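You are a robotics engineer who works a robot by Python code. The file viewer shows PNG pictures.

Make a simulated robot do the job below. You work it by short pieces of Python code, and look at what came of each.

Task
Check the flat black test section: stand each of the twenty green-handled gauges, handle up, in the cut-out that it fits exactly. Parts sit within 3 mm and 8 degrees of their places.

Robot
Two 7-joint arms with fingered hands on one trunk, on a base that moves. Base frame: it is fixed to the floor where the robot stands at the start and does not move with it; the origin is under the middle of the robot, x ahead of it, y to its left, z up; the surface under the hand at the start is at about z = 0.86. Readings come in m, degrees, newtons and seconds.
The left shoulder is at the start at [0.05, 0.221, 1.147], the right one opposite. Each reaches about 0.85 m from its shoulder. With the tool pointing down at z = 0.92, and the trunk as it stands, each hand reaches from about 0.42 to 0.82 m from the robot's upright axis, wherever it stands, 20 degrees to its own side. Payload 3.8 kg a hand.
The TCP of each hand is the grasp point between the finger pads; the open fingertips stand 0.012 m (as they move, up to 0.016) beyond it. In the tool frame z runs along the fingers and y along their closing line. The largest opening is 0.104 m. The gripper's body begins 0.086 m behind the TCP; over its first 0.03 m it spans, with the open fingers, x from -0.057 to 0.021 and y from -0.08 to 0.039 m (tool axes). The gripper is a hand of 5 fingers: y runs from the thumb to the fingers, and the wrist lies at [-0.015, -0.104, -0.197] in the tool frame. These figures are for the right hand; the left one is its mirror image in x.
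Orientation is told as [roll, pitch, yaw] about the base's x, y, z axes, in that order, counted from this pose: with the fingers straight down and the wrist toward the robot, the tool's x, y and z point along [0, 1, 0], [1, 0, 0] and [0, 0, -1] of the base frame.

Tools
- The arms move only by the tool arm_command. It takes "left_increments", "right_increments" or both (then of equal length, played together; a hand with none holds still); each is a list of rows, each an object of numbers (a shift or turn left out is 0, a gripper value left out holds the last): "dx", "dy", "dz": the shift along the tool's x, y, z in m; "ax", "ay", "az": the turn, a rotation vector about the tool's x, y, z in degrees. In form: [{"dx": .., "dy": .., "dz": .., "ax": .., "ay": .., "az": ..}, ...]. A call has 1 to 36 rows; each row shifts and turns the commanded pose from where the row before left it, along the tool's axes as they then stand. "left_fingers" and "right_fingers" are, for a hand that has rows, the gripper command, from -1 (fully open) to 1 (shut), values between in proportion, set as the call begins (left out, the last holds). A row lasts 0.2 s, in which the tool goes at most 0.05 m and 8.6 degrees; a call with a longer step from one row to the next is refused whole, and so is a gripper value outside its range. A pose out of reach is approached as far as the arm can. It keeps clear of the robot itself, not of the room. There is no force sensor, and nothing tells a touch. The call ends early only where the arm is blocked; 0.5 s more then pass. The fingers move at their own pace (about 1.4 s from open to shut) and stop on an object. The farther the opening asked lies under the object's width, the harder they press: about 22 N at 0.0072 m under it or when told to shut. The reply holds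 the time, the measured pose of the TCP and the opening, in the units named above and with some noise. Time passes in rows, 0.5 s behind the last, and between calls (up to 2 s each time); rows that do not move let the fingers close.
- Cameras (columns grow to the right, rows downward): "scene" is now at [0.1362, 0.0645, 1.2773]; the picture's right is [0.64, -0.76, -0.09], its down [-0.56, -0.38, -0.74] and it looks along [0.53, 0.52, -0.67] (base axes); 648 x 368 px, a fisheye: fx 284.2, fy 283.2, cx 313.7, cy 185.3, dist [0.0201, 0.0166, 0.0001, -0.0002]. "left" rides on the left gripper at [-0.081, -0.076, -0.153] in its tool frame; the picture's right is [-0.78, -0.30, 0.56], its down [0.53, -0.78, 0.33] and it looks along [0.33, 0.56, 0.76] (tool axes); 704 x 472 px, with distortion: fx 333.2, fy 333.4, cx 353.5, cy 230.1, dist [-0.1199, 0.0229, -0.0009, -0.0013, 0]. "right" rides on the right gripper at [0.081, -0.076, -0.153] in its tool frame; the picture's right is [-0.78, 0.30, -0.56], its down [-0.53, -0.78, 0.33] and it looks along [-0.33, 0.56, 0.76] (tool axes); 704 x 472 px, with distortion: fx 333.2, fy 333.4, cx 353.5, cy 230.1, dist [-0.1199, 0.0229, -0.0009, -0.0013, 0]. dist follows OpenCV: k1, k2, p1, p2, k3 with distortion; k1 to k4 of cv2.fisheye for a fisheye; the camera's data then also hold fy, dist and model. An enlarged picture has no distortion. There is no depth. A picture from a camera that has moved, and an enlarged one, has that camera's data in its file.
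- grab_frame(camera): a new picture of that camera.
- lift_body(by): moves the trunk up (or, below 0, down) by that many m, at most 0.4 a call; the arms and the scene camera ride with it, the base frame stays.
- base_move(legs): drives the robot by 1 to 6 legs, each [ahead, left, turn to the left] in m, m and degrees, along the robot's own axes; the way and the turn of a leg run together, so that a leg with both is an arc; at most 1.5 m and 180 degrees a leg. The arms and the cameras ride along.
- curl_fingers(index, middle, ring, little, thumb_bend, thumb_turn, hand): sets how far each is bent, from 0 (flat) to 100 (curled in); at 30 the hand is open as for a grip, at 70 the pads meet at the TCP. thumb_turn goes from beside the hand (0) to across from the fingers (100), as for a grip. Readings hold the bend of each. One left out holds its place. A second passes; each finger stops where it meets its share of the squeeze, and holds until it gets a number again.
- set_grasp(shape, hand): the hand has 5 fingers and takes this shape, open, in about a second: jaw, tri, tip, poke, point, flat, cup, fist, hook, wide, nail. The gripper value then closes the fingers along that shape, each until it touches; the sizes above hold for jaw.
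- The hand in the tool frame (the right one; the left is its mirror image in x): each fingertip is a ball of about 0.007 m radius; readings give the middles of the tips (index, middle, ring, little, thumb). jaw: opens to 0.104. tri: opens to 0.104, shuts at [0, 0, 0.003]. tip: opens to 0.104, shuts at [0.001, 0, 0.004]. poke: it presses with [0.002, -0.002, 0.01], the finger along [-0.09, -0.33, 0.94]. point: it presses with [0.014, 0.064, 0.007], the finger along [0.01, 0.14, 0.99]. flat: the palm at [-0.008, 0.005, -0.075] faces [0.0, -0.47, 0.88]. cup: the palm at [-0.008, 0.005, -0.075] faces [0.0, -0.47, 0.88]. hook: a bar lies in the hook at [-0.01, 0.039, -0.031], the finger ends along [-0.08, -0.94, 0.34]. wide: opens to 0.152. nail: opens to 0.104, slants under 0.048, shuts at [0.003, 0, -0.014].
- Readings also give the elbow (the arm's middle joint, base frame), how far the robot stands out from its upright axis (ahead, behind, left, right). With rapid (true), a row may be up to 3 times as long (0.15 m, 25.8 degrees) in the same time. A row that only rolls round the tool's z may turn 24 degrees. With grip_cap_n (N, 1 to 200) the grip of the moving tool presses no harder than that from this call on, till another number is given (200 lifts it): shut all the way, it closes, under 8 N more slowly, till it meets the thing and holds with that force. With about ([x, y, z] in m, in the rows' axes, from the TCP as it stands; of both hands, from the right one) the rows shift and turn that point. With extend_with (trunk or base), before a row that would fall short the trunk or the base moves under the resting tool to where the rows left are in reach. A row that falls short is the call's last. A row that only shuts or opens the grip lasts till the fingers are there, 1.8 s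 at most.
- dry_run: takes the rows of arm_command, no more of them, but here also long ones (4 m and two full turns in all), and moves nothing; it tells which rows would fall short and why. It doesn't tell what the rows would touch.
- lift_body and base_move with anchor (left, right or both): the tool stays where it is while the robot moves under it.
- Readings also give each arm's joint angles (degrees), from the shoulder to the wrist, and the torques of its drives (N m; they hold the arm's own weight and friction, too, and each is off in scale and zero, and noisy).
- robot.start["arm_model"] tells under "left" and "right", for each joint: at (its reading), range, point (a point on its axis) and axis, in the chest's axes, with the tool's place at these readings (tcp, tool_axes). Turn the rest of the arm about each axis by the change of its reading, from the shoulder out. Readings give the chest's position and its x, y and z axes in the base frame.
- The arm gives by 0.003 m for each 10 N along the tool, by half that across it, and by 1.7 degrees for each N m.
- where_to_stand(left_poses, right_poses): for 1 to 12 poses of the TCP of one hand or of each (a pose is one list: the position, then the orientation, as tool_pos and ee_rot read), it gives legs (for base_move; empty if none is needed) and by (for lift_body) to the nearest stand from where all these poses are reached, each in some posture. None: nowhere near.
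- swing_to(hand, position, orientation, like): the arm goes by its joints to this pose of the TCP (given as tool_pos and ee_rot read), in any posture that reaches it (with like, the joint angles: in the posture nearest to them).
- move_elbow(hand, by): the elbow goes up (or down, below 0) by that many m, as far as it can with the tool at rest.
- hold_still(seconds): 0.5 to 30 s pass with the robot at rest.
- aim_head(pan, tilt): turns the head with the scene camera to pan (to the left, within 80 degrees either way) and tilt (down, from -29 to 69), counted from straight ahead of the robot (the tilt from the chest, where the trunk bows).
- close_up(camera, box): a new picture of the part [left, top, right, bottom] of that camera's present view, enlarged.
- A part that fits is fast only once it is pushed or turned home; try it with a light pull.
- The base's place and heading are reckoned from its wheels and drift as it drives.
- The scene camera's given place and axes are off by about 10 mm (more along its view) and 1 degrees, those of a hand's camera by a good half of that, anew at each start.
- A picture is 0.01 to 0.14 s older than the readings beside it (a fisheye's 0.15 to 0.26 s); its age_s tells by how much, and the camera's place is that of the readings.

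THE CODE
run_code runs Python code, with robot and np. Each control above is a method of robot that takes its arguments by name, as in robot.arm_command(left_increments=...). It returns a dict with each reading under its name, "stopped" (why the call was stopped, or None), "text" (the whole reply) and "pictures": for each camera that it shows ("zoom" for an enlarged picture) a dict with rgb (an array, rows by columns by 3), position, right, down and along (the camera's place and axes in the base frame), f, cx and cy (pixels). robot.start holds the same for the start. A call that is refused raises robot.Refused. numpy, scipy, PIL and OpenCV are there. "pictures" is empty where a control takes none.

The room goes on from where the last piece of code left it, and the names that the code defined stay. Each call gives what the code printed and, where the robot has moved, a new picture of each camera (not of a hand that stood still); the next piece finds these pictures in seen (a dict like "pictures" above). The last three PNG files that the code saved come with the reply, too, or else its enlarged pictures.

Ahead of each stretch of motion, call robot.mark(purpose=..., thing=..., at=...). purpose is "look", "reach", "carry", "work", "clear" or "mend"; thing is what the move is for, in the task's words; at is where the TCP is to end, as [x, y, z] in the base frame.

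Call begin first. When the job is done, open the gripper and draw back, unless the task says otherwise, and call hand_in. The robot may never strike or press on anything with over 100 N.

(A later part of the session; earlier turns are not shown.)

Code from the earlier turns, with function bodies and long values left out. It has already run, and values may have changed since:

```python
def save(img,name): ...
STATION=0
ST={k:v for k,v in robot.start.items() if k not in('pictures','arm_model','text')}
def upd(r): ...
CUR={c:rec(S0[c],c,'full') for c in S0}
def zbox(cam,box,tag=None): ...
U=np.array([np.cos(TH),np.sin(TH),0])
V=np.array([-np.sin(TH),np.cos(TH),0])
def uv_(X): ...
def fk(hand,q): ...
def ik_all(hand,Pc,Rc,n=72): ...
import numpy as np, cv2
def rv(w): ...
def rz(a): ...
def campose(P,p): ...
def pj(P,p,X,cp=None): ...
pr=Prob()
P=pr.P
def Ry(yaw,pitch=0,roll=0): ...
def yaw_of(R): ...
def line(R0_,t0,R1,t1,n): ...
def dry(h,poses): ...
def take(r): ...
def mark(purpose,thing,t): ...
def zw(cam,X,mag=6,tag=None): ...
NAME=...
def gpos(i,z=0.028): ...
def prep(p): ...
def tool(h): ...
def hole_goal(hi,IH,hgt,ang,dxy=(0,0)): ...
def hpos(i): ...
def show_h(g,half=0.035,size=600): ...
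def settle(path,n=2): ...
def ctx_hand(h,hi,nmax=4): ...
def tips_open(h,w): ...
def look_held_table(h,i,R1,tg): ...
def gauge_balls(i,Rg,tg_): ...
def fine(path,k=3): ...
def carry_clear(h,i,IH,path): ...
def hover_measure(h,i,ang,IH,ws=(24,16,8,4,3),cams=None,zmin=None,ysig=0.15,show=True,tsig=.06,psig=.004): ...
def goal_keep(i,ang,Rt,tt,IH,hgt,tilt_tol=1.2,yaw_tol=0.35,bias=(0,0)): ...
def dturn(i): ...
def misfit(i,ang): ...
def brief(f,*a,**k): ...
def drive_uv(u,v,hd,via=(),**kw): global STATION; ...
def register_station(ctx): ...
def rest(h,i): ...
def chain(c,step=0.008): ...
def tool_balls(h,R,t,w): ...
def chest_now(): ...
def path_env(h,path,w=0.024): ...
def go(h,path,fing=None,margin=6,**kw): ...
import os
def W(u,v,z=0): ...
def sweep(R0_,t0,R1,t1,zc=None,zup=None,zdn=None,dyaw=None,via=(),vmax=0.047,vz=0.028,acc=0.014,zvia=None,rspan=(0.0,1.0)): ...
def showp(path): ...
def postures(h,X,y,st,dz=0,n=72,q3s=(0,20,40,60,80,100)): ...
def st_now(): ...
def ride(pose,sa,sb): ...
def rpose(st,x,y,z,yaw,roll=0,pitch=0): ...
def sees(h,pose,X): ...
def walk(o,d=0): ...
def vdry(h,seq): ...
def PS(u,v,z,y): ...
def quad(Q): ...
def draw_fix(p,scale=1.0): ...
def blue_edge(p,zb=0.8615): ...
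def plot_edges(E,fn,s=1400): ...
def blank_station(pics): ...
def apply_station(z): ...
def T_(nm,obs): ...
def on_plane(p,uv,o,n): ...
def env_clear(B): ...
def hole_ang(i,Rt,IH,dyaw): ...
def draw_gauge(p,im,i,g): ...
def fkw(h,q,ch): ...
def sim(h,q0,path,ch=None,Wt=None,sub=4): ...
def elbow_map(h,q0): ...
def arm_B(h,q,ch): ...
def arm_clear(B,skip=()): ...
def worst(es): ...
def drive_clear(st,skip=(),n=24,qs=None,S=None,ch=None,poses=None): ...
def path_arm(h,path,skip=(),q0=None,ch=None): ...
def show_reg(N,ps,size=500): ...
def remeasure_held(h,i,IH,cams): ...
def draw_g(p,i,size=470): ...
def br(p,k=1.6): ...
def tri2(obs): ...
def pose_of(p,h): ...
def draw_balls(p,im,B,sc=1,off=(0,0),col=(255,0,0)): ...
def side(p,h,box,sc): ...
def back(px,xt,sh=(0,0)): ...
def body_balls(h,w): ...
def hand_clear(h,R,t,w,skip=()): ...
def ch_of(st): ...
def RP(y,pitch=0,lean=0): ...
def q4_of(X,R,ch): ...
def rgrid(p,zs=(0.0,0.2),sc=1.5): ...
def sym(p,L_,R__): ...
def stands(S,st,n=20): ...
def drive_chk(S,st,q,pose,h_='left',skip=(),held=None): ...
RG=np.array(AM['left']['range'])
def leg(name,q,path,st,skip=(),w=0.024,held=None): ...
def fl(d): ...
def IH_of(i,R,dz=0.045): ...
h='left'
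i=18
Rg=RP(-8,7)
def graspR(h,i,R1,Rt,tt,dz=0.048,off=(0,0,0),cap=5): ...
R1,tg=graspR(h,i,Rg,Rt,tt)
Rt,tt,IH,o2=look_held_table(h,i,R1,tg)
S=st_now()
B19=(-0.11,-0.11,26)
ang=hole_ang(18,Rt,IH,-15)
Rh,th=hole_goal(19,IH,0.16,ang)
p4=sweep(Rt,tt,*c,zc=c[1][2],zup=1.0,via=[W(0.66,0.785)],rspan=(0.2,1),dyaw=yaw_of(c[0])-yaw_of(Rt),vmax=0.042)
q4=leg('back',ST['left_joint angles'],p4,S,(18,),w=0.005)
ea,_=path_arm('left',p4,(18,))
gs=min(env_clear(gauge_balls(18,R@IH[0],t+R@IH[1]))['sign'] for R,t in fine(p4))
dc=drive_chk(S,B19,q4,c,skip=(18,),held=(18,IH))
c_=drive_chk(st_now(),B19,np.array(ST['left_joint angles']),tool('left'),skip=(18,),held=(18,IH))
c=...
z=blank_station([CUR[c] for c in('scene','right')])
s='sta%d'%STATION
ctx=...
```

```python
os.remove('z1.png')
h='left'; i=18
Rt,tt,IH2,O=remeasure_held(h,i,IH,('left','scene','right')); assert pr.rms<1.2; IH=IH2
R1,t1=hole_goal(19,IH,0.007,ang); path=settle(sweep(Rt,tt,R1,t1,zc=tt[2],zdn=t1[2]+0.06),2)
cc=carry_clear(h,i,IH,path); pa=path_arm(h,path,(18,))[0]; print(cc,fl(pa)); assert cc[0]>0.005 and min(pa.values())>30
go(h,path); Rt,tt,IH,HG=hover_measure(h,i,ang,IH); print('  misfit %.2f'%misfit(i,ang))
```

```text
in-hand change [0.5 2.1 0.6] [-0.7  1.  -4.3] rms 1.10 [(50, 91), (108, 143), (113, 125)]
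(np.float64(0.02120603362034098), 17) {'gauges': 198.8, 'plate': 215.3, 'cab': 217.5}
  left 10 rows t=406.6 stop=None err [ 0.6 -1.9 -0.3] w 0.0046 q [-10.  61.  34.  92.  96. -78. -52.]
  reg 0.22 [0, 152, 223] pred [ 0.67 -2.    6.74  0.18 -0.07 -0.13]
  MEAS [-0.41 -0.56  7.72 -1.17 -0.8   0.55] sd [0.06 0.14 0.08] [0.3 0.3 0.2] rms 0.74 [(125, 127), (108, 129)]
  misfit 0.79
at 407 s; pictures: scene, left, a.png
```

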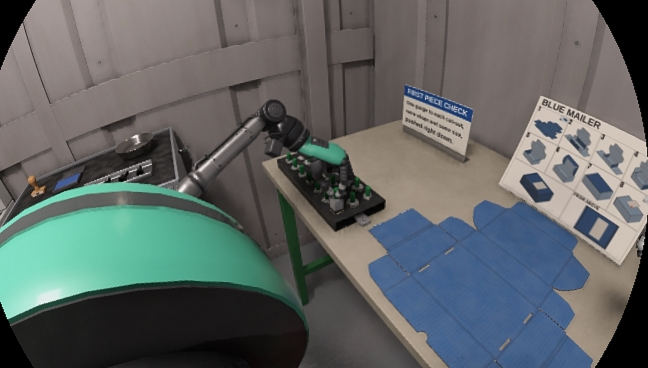

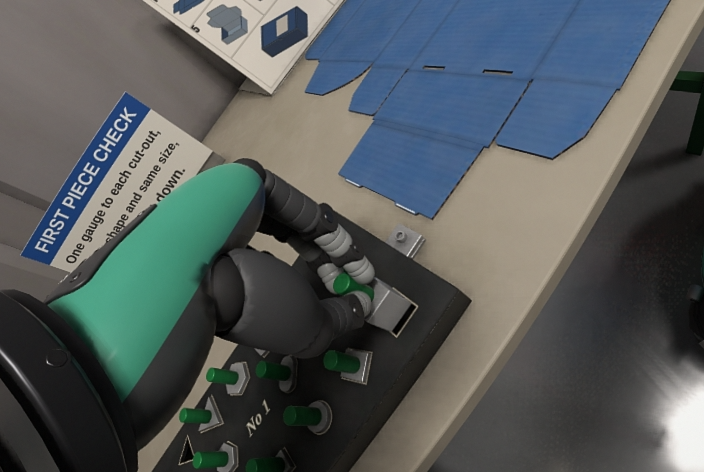

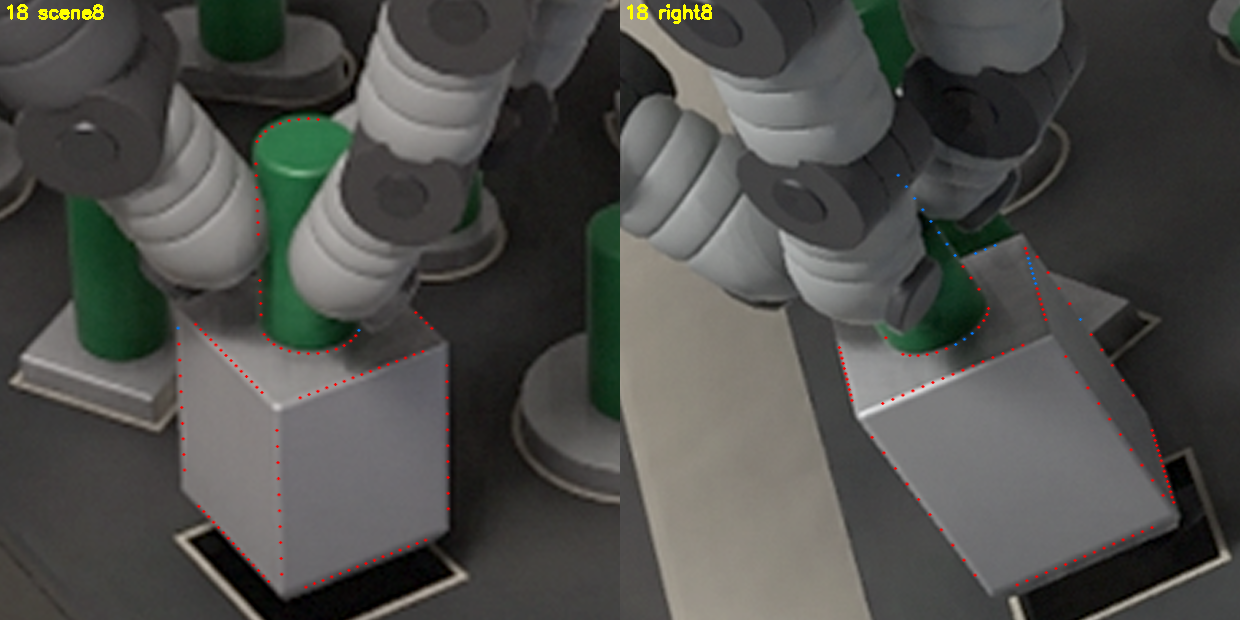

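```python
_ctx_hand=ctx_hand; CTX_IDS=[18,17,19]
def ctx_hand(h,hi,nmax=4):
    c=_ctx_hand(h,hi,nmax)
    if len(c)<2: c+=[p for p in (zw(h,hpos(k),2.5,('h',k)) for k in CTX_IDS) if p is not None]
    return c
Rt,tt,IH,HG=hover_measure(h,i,ang,IH); print('  misfit %.2f'%misfit(i,ang))
R1,t1=goal_keep(i,ang,Rt,tt,IH,-0.0247,tilt_tol=0.5,yaw_tol=1.0); print([hand_clear(h,R1,t1,w,(i,)) for w in(0.004,0.016,0.018,0.02,0.024)])
```

```text
reg 0.20 [261, 158, 247] pred [ 0.26  0.07  8.94 -1.12 -0.7   0.52]
  MEAS [-0.29 -1.08  8.1  -1.09 -0.58  0.93] sd [0.04 0.05 0.04] [0.2 0.1 0.1] rms 0.85 [(85, 97), (127, 129), (113, 134)]
  misfit 1.15
[(np.float64(0.009276638027765667), 1), (np.float64(0.006310231493957194), 1), (np.float64(0.005794755247880434), 1), (np.float64(0.005303862224610094), 1), (np.float64(0.0044037140207326166), 1)]
at 407 s; pictures: a.png
```

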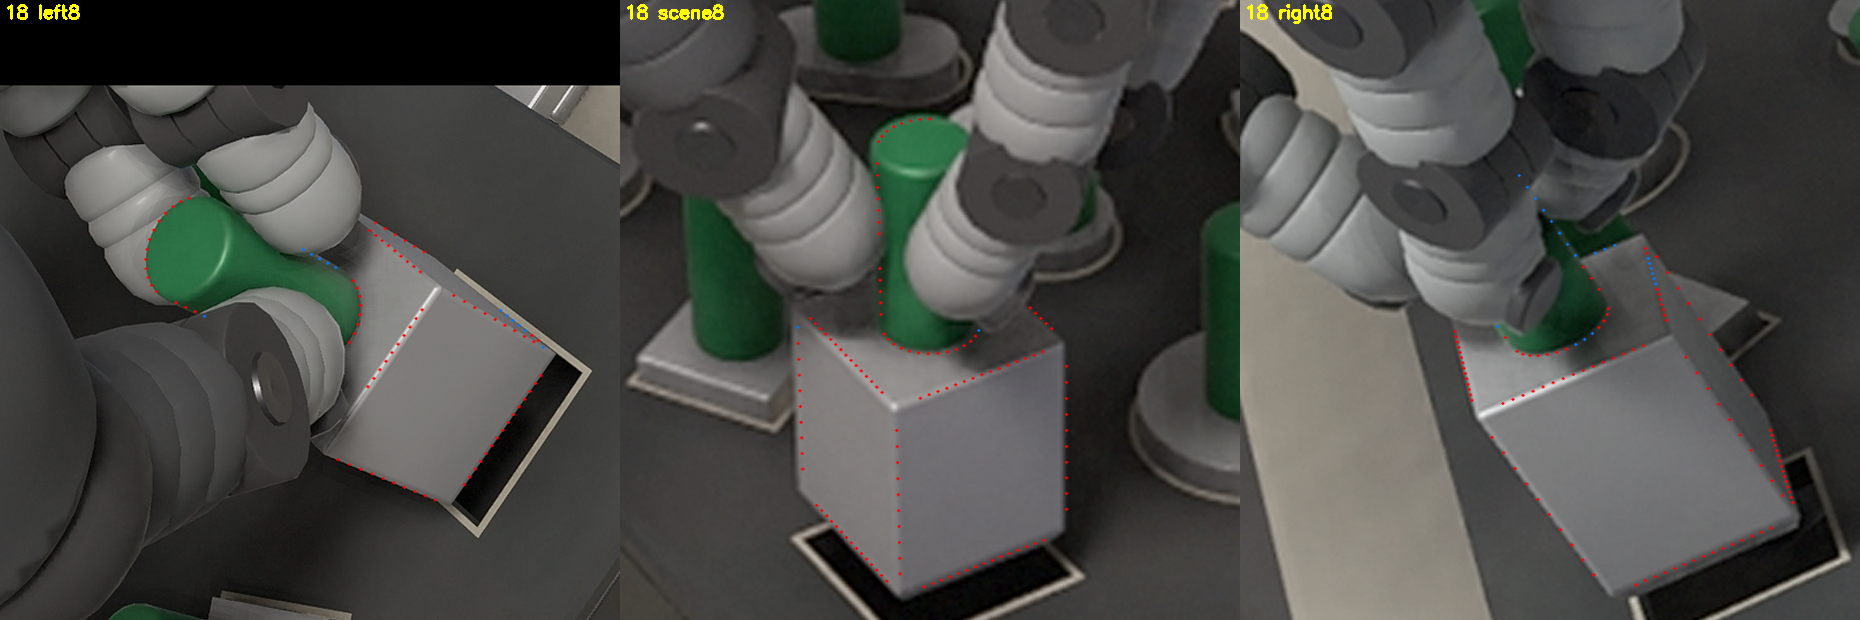

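```python
brief(rest,'left',18)
```

```text
MEAS [ 0.41  0.28  3.36 -0.21 -0.71  1.14]   0.79
  MEAS [-0.11  0.37 -1.55 -0.34 -0.33  0.94]   0.78
  release opening 0.024 clearance (np.float64(0.004510937432801119), 1)
  SEAT 18 [ -0.1   -0.12 -23.9   -0.24  -0.02  -0.05] [(76, 89), (96, 96), (68, 71)] t 412.0
  q [-11.3, 57.5, 33.0, 91.0, 93.7, -75.1, -54.4]
at 412 s; pictures: scene, left, sum.png
```

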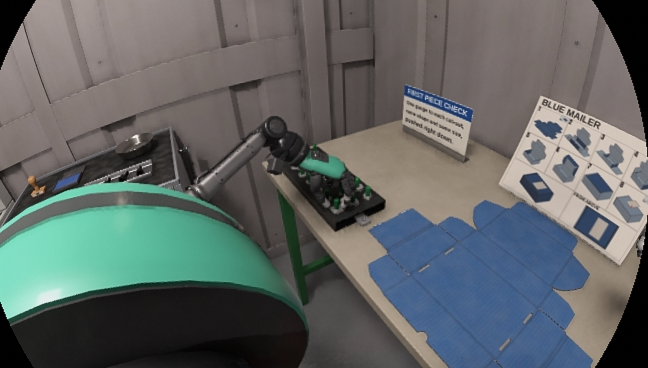

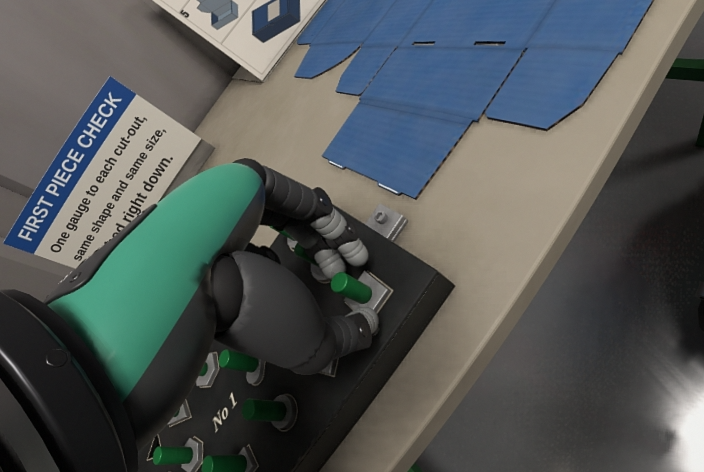

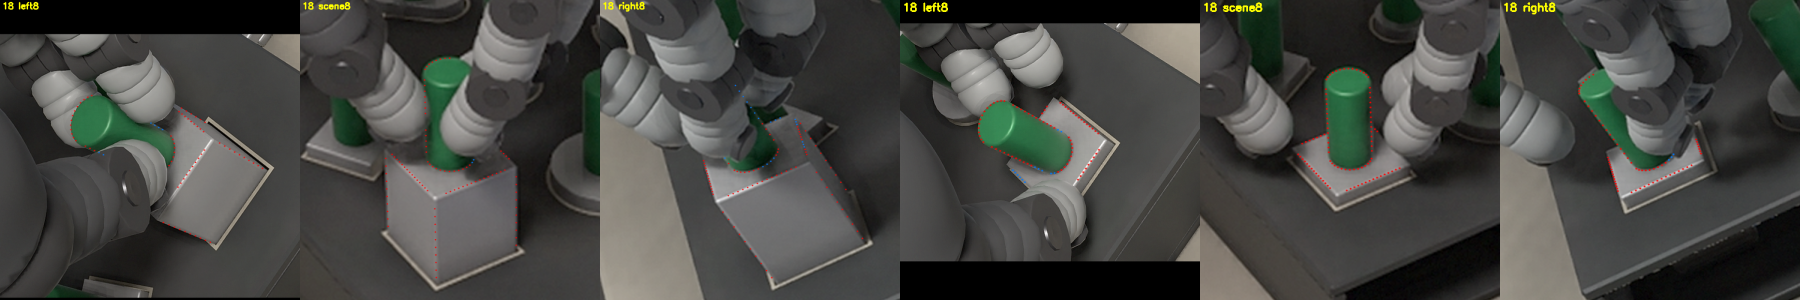

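```python
for f in os.listdir('.'):
    if f.endswith('.png'): os.remove(f)
Rt,tt=tool('left'); cen=tt+Rt@[0,-0.06,-0.11]
za=zw('scene',cen,3.6); zb_=zw('right',cen,2.8); prep(za); prep(zb_)
def side2(p,sc=1.5,extra=None):
    im=cv2.resize(np.clip(p['rgb'].astype(float)*1.6,0,255).astype(np.uint8),None,fx=sc,fy=sc,interpolation=cv2.INTER_CUBIC); Rc,tc=campose(P,p)
    for B,col in((tool_balls('left',Rt,tt,ST['left_width']),(255,0,0)),(extra if extra is not None else arm_B('left',np.array(ST['left_joint angles']),chest_now()),(255,255,0))):
        m=np.zeros(im.shape[:2],np.uint8); B=B[(B[:,:3]-tc)@Rc[:,2]>0.15]
        for (x,y),b in zip(pj(P,p,B[:,:3]),B): cv2.circle(m,(int((x+.5)*sc),int((y+.5)*sc)),int(b[3]*p['f']/((b[:3]-tc)@Rc[:,2])*sc),255,-1)
        cv2.drawContours(im,cv2.findContours(m,cv2.RETR_LIST,cv2.CHAIN_APPROX_NONE)[0],-1,col,1)
    print((Rt.T@(tt-tc)/np.linalg.norm(tt-tc)).round(2)); return im
save(side2(za),'z1.png'); save(side2(zb_,1.8),'z2.png')
```

```text
[ 0.78 -0.06  0.63]
[ 0.67 -0.6   0.43]
at 412 s; pictures: z1.png, z2.png
```

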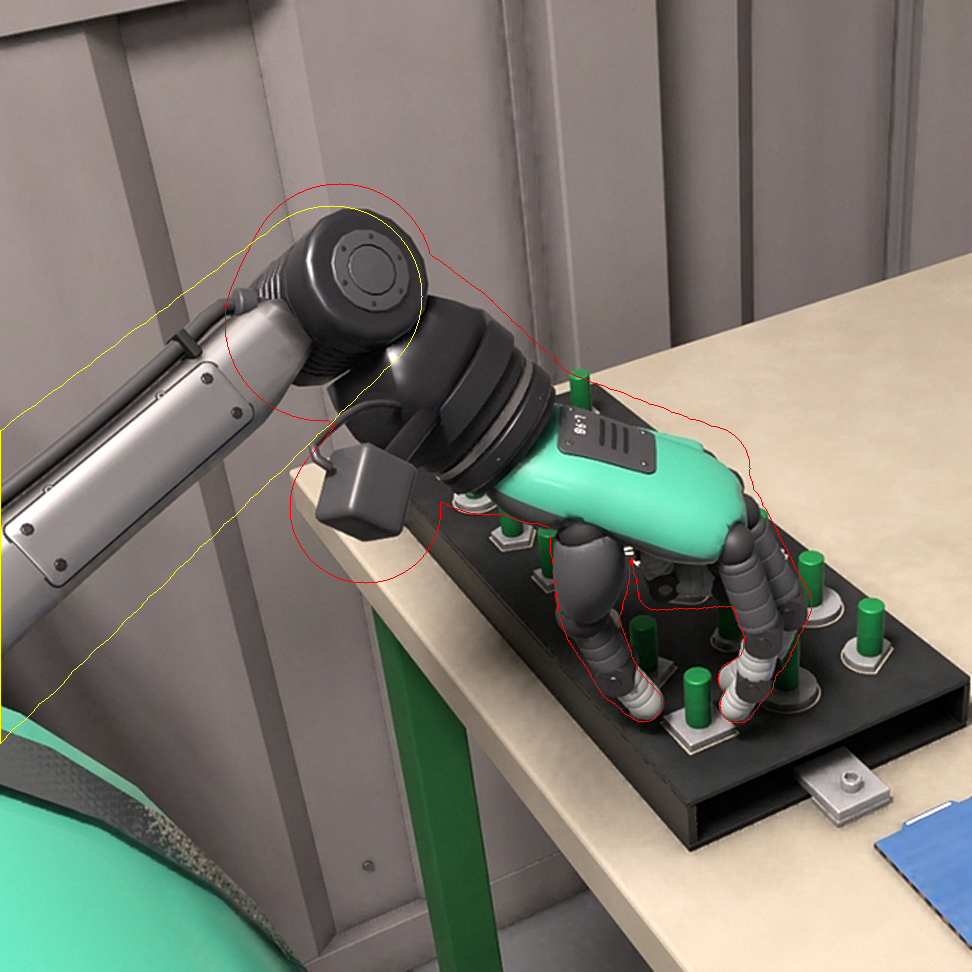

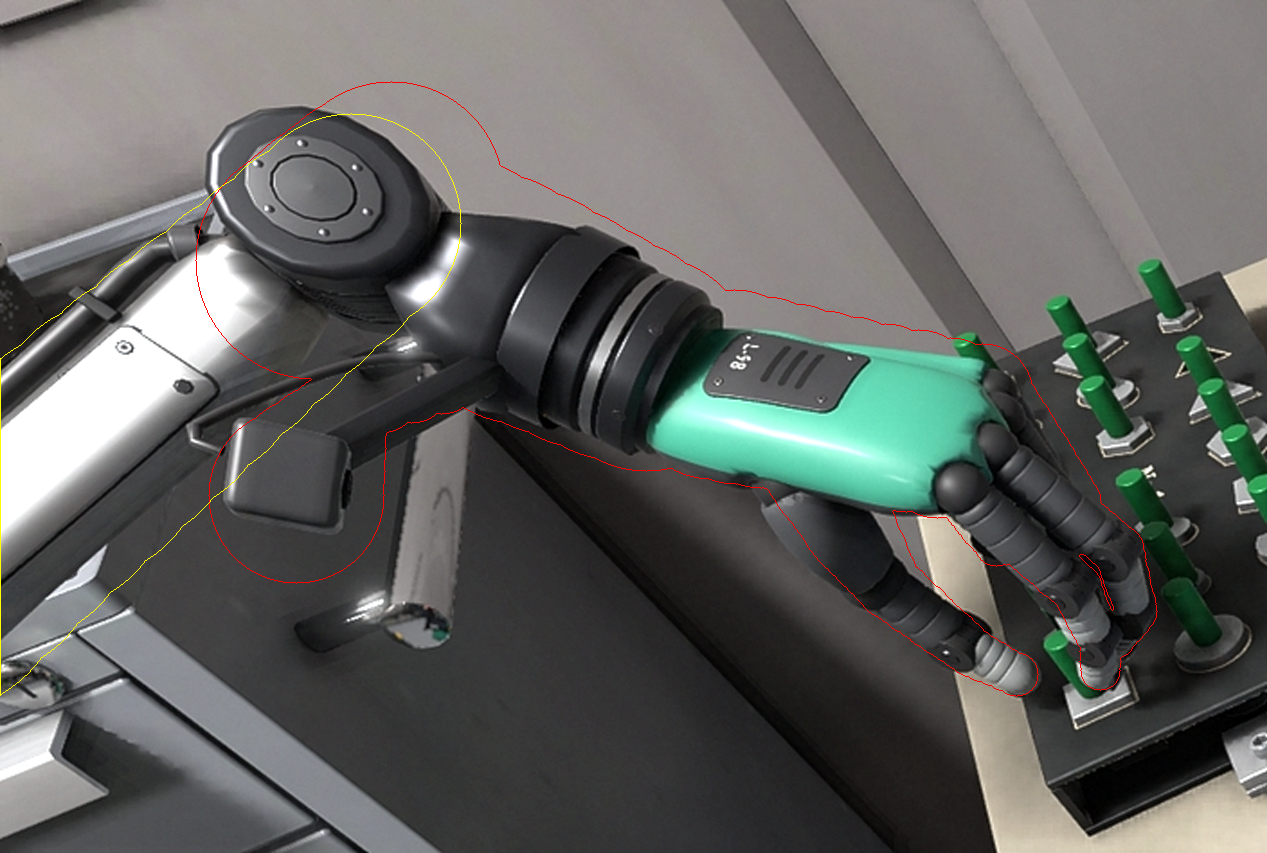

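```python
for f in os.listdir('.'):
    if f.endswith('.png'): os.remove(f)
def body_balls(h,w):
    s=1 if h=='right' else -1; T=tips_open(h,w); L=[]
    for f,(dip,pip,mcp) in enumerate([((.028,-.0074),(.036,-.031),(.030,-.079)),((.035,-.005),(.047,-.031),(.032,-.081))]):
        t=T[f]; e=t[1]-.019
        L.append(chain([(t,.0078),([t[0],dip[0]+.85*e,dip[1]],.008),([t[0],pip[0]+.5*e,pip[1]],.0095),([t[0]*1.1,mcp[0],mcp[1]],.0105)],.004))
    t=T[4]; L.append(chain([(t,.0085),(t+[0,-.008,-.014],.0095),([0,t[1]*.5-.025,-.045],.012),([0,-.030,-.068],.016),([-.003*s,-.026,-.092],.017)],.004))
    for f in(2,3):
        t=T[f]; L.append(chain([(t,.008),(t+[0,-.001,.020],.0085),(t+[0,.033,.023],.0095),([t[0]*1.1,.028,-.083],.0105)],.004))
    for x in(.004,-.018,-.038): L.append(chain([([x*s,.022,-.085],.018),([x*s*.8,-.01,-.106],.021),([(-.015+(x+.017)*.4)*s,-.04,-.122],.028)]))
    L.append(chain([([-.015*s,-.059,-.133],.038),([-.015*s,-.078,-.162],.038),([-.015*s,-.104,-.197],.033)]))
    L.append(chain([([.085*s,-.086,-.168],.024),([.05*s,-.088,-.172],.012),([.01*s,-.075,-.158],.012)]))
    return np.vstack(L)
def arm_B(h,q,ch):
    Cp,Cc=ch; J=fk(h,q)[2]; Wp=[Cc@j[0]+Cp for j in J]; a6=Cc@J[5][1]
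    return np.vstack([chain([(Wp[1],.065),(Wp[2],.055),(Wp[3],.05)],.015),np.r_[Wp[3],.078][None],chain([(Wp[3],.046),((Wp[3]+Wp[5])/2,.036),(Wp[5],.03)],.012),chain([(Wp[5]-a6*.024,.034),(Wp[5]+a6*.024,.034)],.012)])
WALL_U=0.9125
print([np.round(j[0],3) for j in fk('left',np.array(ST['left_joint angles']))[2]])
def RL(y,lu=0,lv=0): return rv(-V*np.radians(lu))@rv(U*np.radians(lv))@Ry(17+y)   # lu: top toward the front, lv: top toward the right
def G19(R,dz=0.048): return gpos(19,dz-0.004)-0.004*R[:,2]
def arm_opts(X,R,ch):
    q,E=ik_all('left',ch[1].T@(X-ch[0]),ch[1].T@R,36)
    if not len(q): return []
    out=[]
    for a in q:
        if a[5]<0 and a[4]>-30 and a[0]<100: out.append((env_clear(arm_B('left',a,ch))['sign'],a))
    return out
A19=(-0.036,0.30,-26); ch=ch_of(A19)
for y in(0,20,35,45,55,65,75):
    row=[]
    for lu in(0,5,8,11,14):
        R=RL(y,lu); X=G19(R); e=env_clear(tool_balls('left',R,X,0.018)); ao=arm_opts(X,R,ch)
        row.append('w%3.0f s%3.0f a%s'%(e['wall'],e['sign'],'%3.0f..%3.0f q4=%2.0f'%(min(a[0] for a in ao),max(a[0] for a in ao),ao[0][1][3]) if ao else ' none'))
    print(y,' | '.join(row))
```

```text
[array([0.04 , 0.152, 0.   ]), array([0.04 , 0.221, 0.   ]), array([ 0.03 ,  0.295, -0.046]), array([ 0.036,  0.476, -0.145]), array([ 0.129,  0.53 , -0.13 ]), array([ 0.333,  0.592, -0.064]), array([ 0.367,  0.569, -0.1  ])]
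0 w-12 s 31 a none | w -9 s 14 a none | w -6 s  3 a none | w -4 s -8 a-16.. -8 q4=24 | w -2 s-18 a-22..-14 q4=33
20 w -6 s 30 a none | w -3 s 13 a none | w -1 s  3 a  0..  7 q4=27 | w  1 s -8 a-13.. -3 q4=35 | w  4 s-19 a-22..-12 q4=41
35 w  0 s 36 a none | w  4 s 19 a none | w  6 s  8 a  1..  9 q4=24 | w  8 s -2 a-13..  1 q4=34 | w 10 s-13 a-25.. -8 q4=40
45 w  3 s 42 a none | w  6 s 26 a none | w  8 s 16 a none | w 10 s  5 a -7..  3 q4=28 | w 12 s -6 a-21.. -7 q4=36
55 w -1 s 51 a none | w 10 s 35 a none | w 12 s 25 a none | w 14 s 15 a none | w 16 s  4 a-10.. -0 q4=27
65 w-22 s 61 a none | w -6 s 46 a none | w  3 s 36 a none | w 12 s 26 a none | w 20 s 16 a none
75 w-41 s 72 a none | w-25 s 57 a none | w-16 s 48 a none | w -7 s 39 a none | w  3 s 30 a none
at 412 s; pictures: none, as the robot has not moved
```

```python
def arm_opts(X,R,ch,n=60):
    q,E=ik_all('left',ch[1].T@(X-ch[0]),ch[1].T@R,n); out=[]
    for a,e in zip(q,E):
        if a[5]<0 and np.minimum(a-RG[:,0],RG[:,1]-a).min()>8: out.append((env_clear(arm_B('left',a,ch))['sign'],a,(ch[1]@e+ch[0])[2]))
    return out
for A19 in[(-0.03,0.30,-42)]:
    ch=ch_of(A19); print(A19,'shoulder',uv_(ch[1]@np.array([0.04,0.221,0])+ch[0])); res=[]
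    for y in(40,45,50,55,60,65):
        for lu in(3,5,7,9,11,13):
            for lv in(-10,-5,0,5,10):
                R=RL(y,lu,lv); X=G19(R,0.049); e=env_clear(tool_balls('left',R,X,0.018))
                if min(e['wall'],e['sign'])<7: continue
                ao=arm_opts(X,R,ch,30)
                if not ao: continue
                b=max(ao,key=lambda a:a[0]); res.append((min(e['wall'],e['sign']-3,b[0]-3),y,lu,lv,e['wall'],e['sign'],min(a[0] for a in ao),b[0],b[1].round(),round(b[2],2)))
    res.sort(key=lambda a:-a[0])
    for a in res[:16]: print(a)
```

```text
(-0.03, 0.3, -42) shoulder [[0.1872 0.3695 1.1897]]
(18.7, 65, 13, -5, 18.9, 21.7, 10.3, 22.0, array([  99.,   62.,  124.,   32., -142.,  -35.,   52.]), np.float64(1.18))
(18.3, 65, 13, -10, 18.3, 23.0, 16.6, 26.6, array([ 102.,   67.,  129.,   29., -145.,  -37.,   49.]), np.float64(1.18))
(15.5, 60, 11, -5, 15.5, 22.5, 12.1, 24.2, array([ 104.,   65.,  129.,   32., -154.,  -34.,   48.]), np.float64(1.19))
(15.4, 65, 11, -10, 15.4, 29.6, 23.7, 28.6, array([  91.,   70.,  135.,   18., -144.,  -44.,   52.]), np.float64(1.16))
(15.2, 60, 11, 0, 15.9, 20.7, 5.3, 18.2, array([ 100.,   60.,  125.,   34., -150.,  -32.,   51.]), np.float64(1.18))
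(15.0, 60, 11, -10, 15.0, 23.9, 18.3, 27.3, array([ 100.,   68.,  130.,   27., -141.,  -38.,   41.]), np.float64(1.18))
(14.6, 60, 9, 0, 14.6, 27.2, 10.4, 21.4, array([  96.,   62.,  126.,   29., -150.,  -37.,   52.]), np.float64(1.17))
(14.3, 60, 13, -10, 16.2, 17.3, 12.9, 20.6, array([ 106.,   66.,  127.,   33., -141.,  -33.,   39.]), np.float64(1.19))
(14.2, 60, 9, -5, 14.2, 29.1, 17.9, 26.8, array([  98.,   67.,  133.,   24., -152.,  -39.,   49.]), np.float64(1.17))
(13.9, 65, 11, -5, 13.9, 28.3, 16.0, 25.0, array([  94.,   64.,  126.,   26., -142.,  -41.,   53.]), np.float64(1.17))
(13.8, 60, 9, -10, 13.8, 30.5, 27.6, 28.0, array([  76.,   71.,  122.,   12., -115.,  -48.,   45.]), np.float64(1.15))
(13.5, 65, 13, 0, 18.3, 20.1, 3.3, 16.5, array([ 100.,   60.,  125.,   35., -155.,  -33.,   60.]), np.float64(1.18))
(13.4, 55, 11, -5, 13.4, 17.0, 9.0, 20.9, array([ 108.,   64.,  127.,   36., -148.,  -29.,   38.]), np.float64(1.19))
(13.0, 55, 11, -10, 13.0, 18.6, 14.8, 22.2, array([ 111.,   69.,  132.,   32., -151.,  -32.,   35.]), np.float64(1.19))
(12.7, 60, 13, -5, 16.8, 15.7, 6.4, 19.8, array([ 108.,   63.,  128.,   37., -154.,  -29.,   47.]), np.float64(1.2))
(12.5, 55, 9, 0, 12.5, 21.8, 7.7, 20.1, array([  99.,   61.,  124.,   34., -145.,  -32.,   42.]), np.float64(1.18))
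at 412 s; pictures: none, as the robot has not moved
```

```python
S0=st_now(); A19=(-0.032,0.29,-42); q=np.array(ST['left_joint angles']); Rt,tt=tool('left'); WO=0.018
Rg=RL(60,10.5,-4); G=G19(Rg,0.049)
def chain19(preA,verbose=True,elb=0):
    pre=ride(preA,A19,S0); print('pre pose here',uv_(pre[1])[0].round(2),round(yaw_of(pre[0])-17))
    p1=sweep(Rt,tt,*pre,zc=pre[1][2],zup=0.975,dyaw=yaw_of(pre[0])-yaw_of(Rt)); q1=leg('lift',q,p1,S0,(18,))
    print('  drive',fl(drive_chk(S0,A19,q1,pre)))
    p2=sweep(*preA,Rg,G+[0,0,0.031]-0.007*U,zc=preA[1][2],zdn=1.06,dyaw=yaw_of(Rg)-yaw_of(preA[0]),rspan=(0,0.8),vmax=0.04); q2=leg('reach',q1,p2,A19,(19,),w=WO)
    q3=leg('down',q2,line(*p2[-1],Rg,G,4),A19,(19,),w=WO); return p1,p2,q3
for preA in[(RL(10),W(0.66,0.50,1.11)),(RL(-20),W(0.66,0.45,1.11)),(RL(30),W(0.68,0.55,1.11))]:
    p1,p2,q3=chain19(preA)
```

```text
pre pose here [-0.05  0.6   1.11] 78
  lift     23 rows q [ -25.   51.   90.  108.   39. -110.   21.] margin 4 (J6) elbow [-0.21  0.34  1.05] 
      arm {'gauges': 162.4, 'plate': 174.5} hand {'gauges': 5.9, 'plate': 9.4, 'table': 39.4}
  drive {'gauges': 56.5, 'sign': 59.5, 'plate': 85.4}
  reach    18 rows q [-23.  78.  41.  36.  43. -62.  70.] margin 4 (J6) elbow [0.43 0.51 1.14] 
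      arm {'sign': 39.3, 'gauges': 58.1} hand {'wall': 22.2, 'sign': 31.3, 'table': 69.1}
  down      4 rows q [  7.  80.   6.  25.  49. -55.  69.] margin 22 (J4) elbow [0.45 0.48 1.14] 
      arm {'sign': 19.0, 'wall': 110.0} hand {'wall': 15.2, 'sign': 23.8, 'table': 38.1}
pre pose here [-0.    0.58  1.11] 48
  lift     19 rows q [ -21.   53.   87.  105.   55. -107.   -0.] margin 7 (J6) elbow [-0.2   0.35  1.05] 
      arm {'gauges': 162.4, 'plate': 174.5} hand {'gauges': 5.9, 'plate': 9.4, 'table': 39.4}
  drive {'gauges': 54.9, 'sign': 59.6, 'plate': 84.2}
  reach    22 rows q [-19.  77.  41.  36.  40. -62.  69.] margin 7 (J6) elbow [0.43 0.51 1.14] 
      arm {'sign': 39.6, 'gauges': 58.3} hand {'wall': 22.2, 'sign': 31.3, 'table': 69.1}
  down      4 rows q [  8.  78.  10.  25.  44. -55.  68.] margin 22 (J4) elbow [0.45 0.48 1.14] 
      arm {'sign': 18.5, 'wall': 109.6} hand {'wall': 15.2, 'sign': 23.8, 'table': 38.1}
pre pose here [-0.09  0.64  1.11] 98
  lift     25 rows q [ -27.   54.   90.  101.   28. -111.   31.] margin 4 (J6) elbow [-0.21  0.35  1.07] 
      arm {'gauges': 162.4, 'plate': 174.5} hand {'gauges': 5.9, 'plate': 9.4, 'table': 39.4}
  drive {'sign': 47.9, 'gauges': 70.1, 'plate': 99.7}
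  reach    15 rows q [-25.  79.  42.  36.  45. -61.  71.] margin 4 (J6) elbow [0.43 0.51 1.15] 
      arm {'sign': 39.1, 'gauges': 73.7} hand {'wall': 22.2, 'sign': 31.3, 'table': 69.1}
  down      4 rows q [  6.  80.   3.  25.  52. -54.  69.] margin 22 (J4) elbow [0.45 0.48 1.14] 
      arm {'sign': 19.2, 'wall': 110.1} hand {'wall': 15.2, 'sign': 23.8, 'table': 38.1}
at 412 s; pictures: none, as the robot has not moved
```

```python
A19=(-0.031,0.305,-42)
for pl in[(0.22,0.5,1.11,20),(0.24,0.52,1.11,20),(0.2,0.55,1.12,25)]:
    preA=ride((RL(pl[3]),W(*pl[:3])),S0,A19); print('in A19',uv_(preA[1])[0].round(2),round(yaw_of(preA[0])-17))
    p1,p2,q3=chain19(preA)
    o=sim('left',sim('left',q,p1,ch_of(S0))[-1][0],p2,ch_of(A19)); print('   q hover',o[-1][0].round())
IH19=(Rg.T@rz(P['g19'][3]),Rg.T@(gpos(19,0)-G)); an=hole_ang(19,Rg,IH19,dturn(19))
Rh,th=hole_goal(1,IH19,-0.024,an); print('place yaw',yaw_of(Rh)-17,[hand_clear('left',Rh,th,w,(19,)) for w in(0.004,0.018,0.024)])
for B in[(-0.045,0.10,25),(-0.045,0.12,15),(-0.08,0.12,20),(-0.045,0.15,10),(-0.045,0.05,15)]:
    Rh,th=hole_goal(1,IH19,0.19,an); c=ride((Rh,th),B,A19); print(B,'carry pose',uv_(c[1])[0].round(2),round(yaw_of(c[0])-17))
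    p4=sweep(Rg,G,*c,zc=c[1][2],zup=1.08,rspan=(0.25,1),dyaw=yaw_of(c[0])-yaw_of(Rg)); q4=leg('back',q3,p4,A19,(19,),w=0.005)
    print('  gauge',min(env_clear(gauge_balls(19,R@IH19[0],t+R@IH19[1]))['sign'] for R,t in fine(p4)),'drive',fl(drive_chk(A19,B,q4,c,skip=(19,),held=(19,IH19))))
    q5=leg('place',q4,line(Rh,th,*hole_goal(1,IH19,-0.024,an),8),B,(19,),w=0.004); print('      right cam',sees('right',ride(tool('right'),S0,B),hpos(1)))
```

```text
in A19 [0.67 0.23 1.11] -48
pre pose here [0.22 0.5  1.11] 20
  lift     15 rows q [-11.  73.  52. 101.  73. -89.   6.] margin 26 (J6) elbow [-0.14  0.39  1.12] 
      arm {'gauges': 162.4, 'plate': 174.5} hand {'gauges': 5.9, 'plate': 9.4, 'table': 39.4}
  drive {'gauges': 125.3, 'card': 133.5, 'sign': 147.8}
  reach    27 rows q [-11.  74.  43.  40.  30. -67.  69.] margin 14 (J6) elbow [0.43 0.52 1.12] 
      arm {'sign': 39.7, 'gauges': 107.4} hand {'wall': 22.2, 'sign': 31.3, 'table': 69.1}
  down      4 rows q [  2.  75.  25.  31.  33. -60.  69.] margin 29 (J4) elbow [0.44 0.5  1.12] 
      arm {'sign': 16.9, 'wall': 110.1} hand {'wall': 15.2, 'sign': 23.8, 'table': 38.1}
   q hover [-11.  74.  43.  40.  30. -67.  69.]
in A19 [0.69 0.22 1.11] -48
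pre pose here [0.24 0.52 1.11] 20
  lift     15 rows q [-10.  78.  46.  94.  76. -84.   4.] margin 28 (J6) elbow [-0.13  0.4   1.15] 
      arm {'gauges': 162.4, 'plate': 174.5} hand {'gauges': 5.9, 'plate': 9.4, 'table': 39.4}
  drive {'card': 110.5, 'sign': 132.9, 'gauges': 148.8}
  reach    27 rows q [ -9.  73.  43.  40.  28. -67.  68.] margin 15 (J6) elbow [0.43 0.52 1.12] 
      arm {'sign': 39.9, 'wall': 114.2} hand {'wall': 22.2, 'sign': 31.3, 'table': 69.1}
  down      4 rows q [  3.  74.  27.  31.  31. -60.  69.] margin 29 (J4) elbow [0.44 0.5  1.12] 
      arm {'sign': 16.7, 'wall': 109.9} hand {'wall': 15.2, 'sign': 23.8, 'table': 38.1}
   q hover [ -9.  73.  43.  40.  28. -67.  68.]
in A19 [0.71 0.27 1.12] -43
pre pose here [0.2  0.55 1.12] 25
  lift     16 rows q [-11.  74.  54.  93.  71. -90.   2.] margin 25 (J6) elbow [-0.14  0.39  1.13] 
      arm {'gauges': 162.4, 'plate': 174.5} hand {'gauges': 5.9, 'plate': 9.4, 'table': 39.4}
  drive {'card': 102.5, 'sign': 111.4, 'gauges': 132.1}
  reach    26 rows q [-11.  73.  43.  40.  30. -67.  69.] margin 16 (J6) elbow [0.43 0.52 1.12] 
      arm {'sign': 39.8, 'wall': 114.3} hand {'wall': 22.2, 'sign': 31.3, 'table': 69.1}
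  down      4 rows q [  3.  75.  26.  31.  33. -60.  69.] margin 29 (J4) elbow [0.44 0.5  1.12] 
      arm {'sign': 16.9, 'wall': 110.1} hand {'wall': 15.2, 'sign': 23.8, 'table': 38.1}
   q hover [-11.  73.  43.  40.  30. -67.  69.]
place yaw 4.140114361667553 [(np.float64(0.011599779285772306), 6), (np.float64(0.0052160210501348385), 6), (np.float64(0.002398285795364486), 6)]
(-0.045, 0.1, 25) carry pose [0.65 0.19 1.13] -63
  back     29 rows q [  8.  75.  34.  91.  89. -89.  -5.] margin 9 (J6) elbow [0.45 0.5  1.13] 
      arm {'sign': 16.9, 'gauges': 104.4} hand {'wall': 16.9, 'sign': 23.8, 'table': 37.9}
  gauge 44.3 drive {'cab': 102.2, 'sign': 119.3, 'gauges': 133.9}
  place     8 rows q [ -5.  52.  33.  93.  75. -75. -18.] margin 25 (J6) elbow [-0.06  0.56  1.02] 
      arm {'cab': 44.8, 'gauges': 143.1} hand {'gauges': 11.6, 'plate': 11.8, 'table': 41.8}
      right cam (188, 172, 0.77)
(-0.045, 0.12, 15) carry pose [0.64 0.3  1.13] -53
  back     27 rows q [   4.   60.   60.   99.   74. -108.   -5.] margin 7 (J6) elbow [0.42 0.5  1.07] 
      arm {'sign': 16.9, 'gauges': 82.0} hand {'wall': 16.9, 'sign': 23.8, 'table': 37.9}
  gauge 27.1 drive {'gauges': 68.5, 'plate': 97.7, 'cab': 102.7}
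  place     8 rows q [ -7.  34.  56. 101.  63. -90. -23.] margin 7 (J6) elbow [-0.01  0.53  0.96] 
      arm {'cab': 81.3, 'gauges': 131.6} hand {'gauges': 11.6, 'plate': 11.8, 'table': 41.8}
      right cam (142, 185, 0.82)
(-0.08, 0.12, 20) carry pose [0.65 0.21 1.13] -58
  back     29 rows q [  7.  71.  40.  92.  84. -92.  -2.] margin 10 (J6) elbow [0.44 0.5  1.12] 
      arm {'sign': 16.9, 'gauges': 102.7} hand {'wall': 16.9, 'sign': 23.8, 'table': 37.9}
  gauge 43.3 drive {'cab': 87.5, 'sign': 117.8, 'gauges': 117.8}
  place     8 rows q [ -6.  48.  38.  95.  70. -76. -16.] margin 22 (J6) elbow [-0.06  0.57  1.01] 
      arm {'cab': 31.0, 'gauges': 143.5} hand {'gauges': 11.6, 'plate': 11.8, 'table': 41.8}
      right cam (181, 172, 0.78)
(-0.045, 0.15, 10) carry pose [0.61 0.34 1.13] -48
  back     27 rows q [   3.   54.   69.  106.   71. -115.   -3.] margin 0 (J6) elbow [0.41 0.5  1.04] 
      arm {'sign': 16.9, 'gauges': 62.2} hand {'wall': 16.9, 'sign': 23.8, 'table': 37.9}
  gauge 26.0 drive {'gauges': 43.8, 'plate': 73.2, 'table': 103.2}
  place     8 rows q [ -7.  26.  65. 109.  58. -95. -24.] margin 0 (J6) elbow [0.01 0.52 0.94] 
      arm {'cab': 99.0, 'table': 101.1} hand {'gauges': 11.6, 'plate': 11.8, 'table': 41.8}
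      right cam (122, 198, 0.82)
(-0.045, 0.05, 15) carry pose [0.7  0.34 1.13] -53
  back     27 rows q [   4.   67.   59.   81.   75. -104.  -17.] margin 10 (J6) elbow [0.43 0.51 1.1 ] 
      arm {'sign': 16.9, 'gauges': 106.6} hand {'wall': 16.9, 'sign': 23.8, 'table': 37.9}
  gauge 36.6 drive {'sign': 60.7, 'gauges': 102.0, 'card': 115.3}
  place     8 rows q [ -4.  44.  57.  84.  66. -88. -32.] margin 10 (J6) elbow [0.01 0.49 1.  ] 
      arm {'cab': 128.5, 'table': 135.6} hand {'gauges': 11.6, 'plate': 11.8, 'table': 41.8}
      right cam (135, 171, 0.88)
at 412 s; pictures: none, as the robot has not moved
```

```python
WO=0.024; A19=(-0.033,0.29,-42); B1=(-0.045,0.05,22)
pre=(RL(30),W(0.21,0.52,1.11)); Rt,tt=tool('left')
p1=sweep(Rt,tt,*pre,zc=pre[1][2],zup=0.975,dyaw=yaw_of(pre[0])-yaw_of(Rt)); q1=leg('lift',ST['left_joint angles'],p1,S0,(18,))
print(min(hand_clear('left',R,t,0.024) for R,t in fine(p1)),fl(drive_chk(S0,A19,np.array(ST['right_joint angles']),tool('right'),'right')))
mark('clear',NAME[18],pre[1]); go('left',p1)
c_=drive_chk(st_now(),A19,np.array(ST['left_joint angles']),tool('left')); print(fl(c_)); assert min(c_.values())>40
mark('reach',NAME[19],ride(tool('left'),st_now(),A19)[1])
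r=drive_uv(*A19); print(st_now(),uv_(tool('left')[1]),ST['stands out'])
for c in('scene','left','right'): prep(CUR[c])
for c in('scene','left','right'):
    try: blank_station([CUR[c]])
    except Exception as e: print(c,e)
```

```text
lift     16 rows q [-13.  72.  53. 101.  67. -90.  13.] margin 24 (J6) elbow [-0.14  0.39  1.12] 
      arm {'gauges': 162.4, 'plate': 174.5} hand {'gauges': 5.9, 'plate': 9.4, 'table': 39.4}
(np.float64(0.003129903759878823), 18) {'tray': 142.1, 'table': 159.9, 'box': 294.3}
  left 16 rows t=415.7 stop=None err [ 1.  -0.6 -0.6] w 0.0255 q [-14.  72.  55. 101.  68. -90.  14.]
{'card': 118.9, 'gauges': 123.0, 'sign': 135.5}
legs [[-0.1079, 0.429, -67.84]] -> [-0.0313  0.3097] -41.0 None t 419.5
(-0.03134273563662152, 0.30972249788720346, -41.01142980524832) [[0.68   0.2632 1.1086]] [0.561, 0.385, 0.647, 0.488]
blank fit [ 1.5 -3.8] mm -0.82 deg; n 252 of 342 rms 1.10 mm
blank fit [ 4.4 -2.3] mm -0.65 deg; n 329 of 336 rms 1.30 mm
blank fit [ 1.9 -5.7] mm -0.64 deg; n 438 of 592 rms 1.58 mm
at 420 s; pictures: scene, right, left
```

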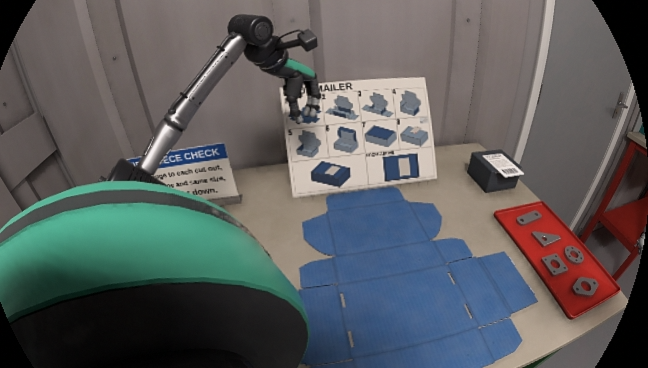

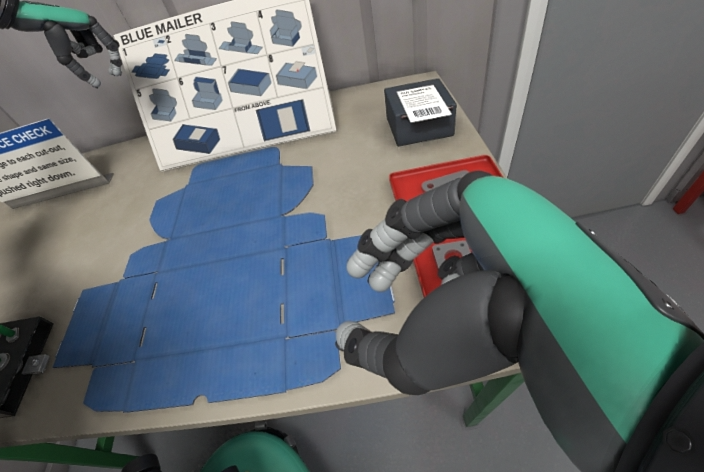

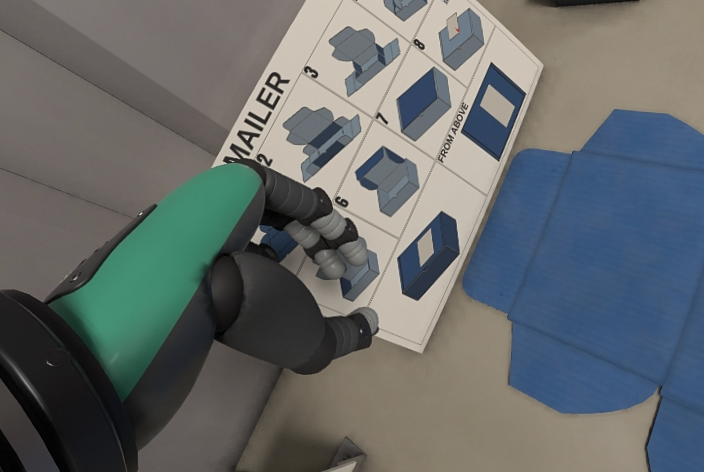

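```python
z=blank_station([CUR[c] for c in('scene','left','right')]); apply_station(z)
for c in('scene','left','right'): blank_station([CUR[c]])
S=st_now(); print(S)
za=zbox('right',[0,90,180,211]); zb_=zbox('scene',[150,110,310,230]); zc3=zbox('left',[270,380,407,472])
save(np.hstack([draw_fix(za),draw_fix(zc3)]),'z1.png'); save(draw_fix(zb_),'z2.png')
h='left'; i=19; Rt,tt=tool(h)
p2=settle(sweep(Rt,tt,Rg,G+[0,0,0.033]-0.007*U,zc=tt[2],zdn=1.06,dyaw=yaw_of(Rg)-yaw_of(Rt),rspan=(0,0.85),vmax=0.04,vz=0.024,via=[W(0.76,0.48)]),1); q2=leg('reach',ST['left_joint angles'],p2,S,(19,))
q3=leg('down',q2,line(*p2[-1],Rg,G,6),S,(19,)); showp(p2); print(dry(h,p2)['text'][:60],path_env(h,p2))
print(np.array([a[0] for a in sim('left',ST['left_joint angles'],p2)]).round()[::2])
```

```text
blank fit [ 2.5 -3.8] mm -0.75 deg; n 950 of 1270 rms 1.65 mm
blank fit [-1.1 -0.2] mm -0.07 deg; n 252 of 346 rms 1.10 mm
blank fit [1.9 1.2] mm 0.1 deg; n 329 of 336 rms 1.31 mm
blank fit [-0.7 -2.1] mm 0.11 deg; n 438 of 589 rms 1.58 mm
(-0.029918089368014687, 0.30549749874066445, -41.763295488344674)
  reach    26 rows q [-15.  76.  42.  40.  35. -66.  70.] margin 13 (J6) elbow [0.43 0.52 1.13] 
      arm {'sign': 42.0, 'gauges': 91.2} hand {'wall': 21.5, 'sign': 32.2, 'table': 71.2}
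  down      6 rows q [  1.  77.  19.  31.  40. -59.  71.] margin 28 (J4) elbow [0.44 0.5  1.13] 
      arm {'sign': 17.8, 'wall': 108.8} hand {'wall': 14.5, 'sign': 23.8, 'table': 38.2}
26 [(0.68, 0.25, 1.11, -37), (0.68, 0.26, 1.11, -37), (0.69, 0.28, 1.11, -33), (0.69, 0.3, 1.11, -27), (0.7, 0.33, 1.11, -20), (0.71, 0.35, 1.11, -14), (0.71, 0.37, 1.11, -7), (0.72, 0.39, 1.11, 0), (0.73, 0.41, 1.11, 6), (0.73, 0.42, 1.11, 13), (0.74, 0.44, 1.11, 20), (0.75, 0.46, 1.11, 26), (0.76, 0.47, 1.11, 33), (0.77, 0.49, 1.11, 40), (0.78, 0.51, 1.11, 46), (0.8, 0.53, 1.11, 53), (0.82, 0.56, 1.11, 59), (0.84, 0.59, 1.1, 60), (0.86, 0.61, 1.08, 60), (0.86, 0.62, 1.06, 60), (0.86, 0.62, 1.03, 60), (0.86, 0.62, 1.01, 60), (0.86, 0.62, 0.99, 60), (0.86, 0.62, 0.96, 60), (0.86, 0.62, 0.95, 60), (0.86, 0.62, 0.94, 60), (0.86, 0.62, 0.94, 60)]
every row is in reach
left fingertips at the last pose, as n {'sign': 32.2, 'card': 100.4, 'box': 486.3, 'wall': 21.5, 'cab': 787.0, 'table': 71.2, 'tray': 495.3}
[[ -14.   73.   55.  101.   68.  -90.   14.]
 [ -14.   69.   58.  101.   64.  -92.   14.]
 [ -16.   65.   64.  103.   55.  -96.   18.]
 [ -17.   62.   68.  104.   46.  -98.   25.]
 [ -17.   61.   69.  103.   39. -100.   33.]
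 [ -18.   62.   70.   99.   32. -101.   40.]
 [ -17.   64.   70.   94.   26. -102.   49.]
 [ -16.   67.   69.   84.   22. -101.   56.]
 [ -15.   75.   67.   65.   20.  -96.   63.]
 [ -15.   83.   60.   43.   27.  -81.   61.]
 [ -16.   81.   55.   41.   31.  -75.   64.]
 [ -17.   77.   50.   42.   32.  -71.   67.]
 [ -15.   76.   43.   40.   35.  -67.   70.]
 [ -15.   76.   42.   40.   35.  -66.   70.]]
at 420 s; pictures: scene, z1.png, z2.png
```

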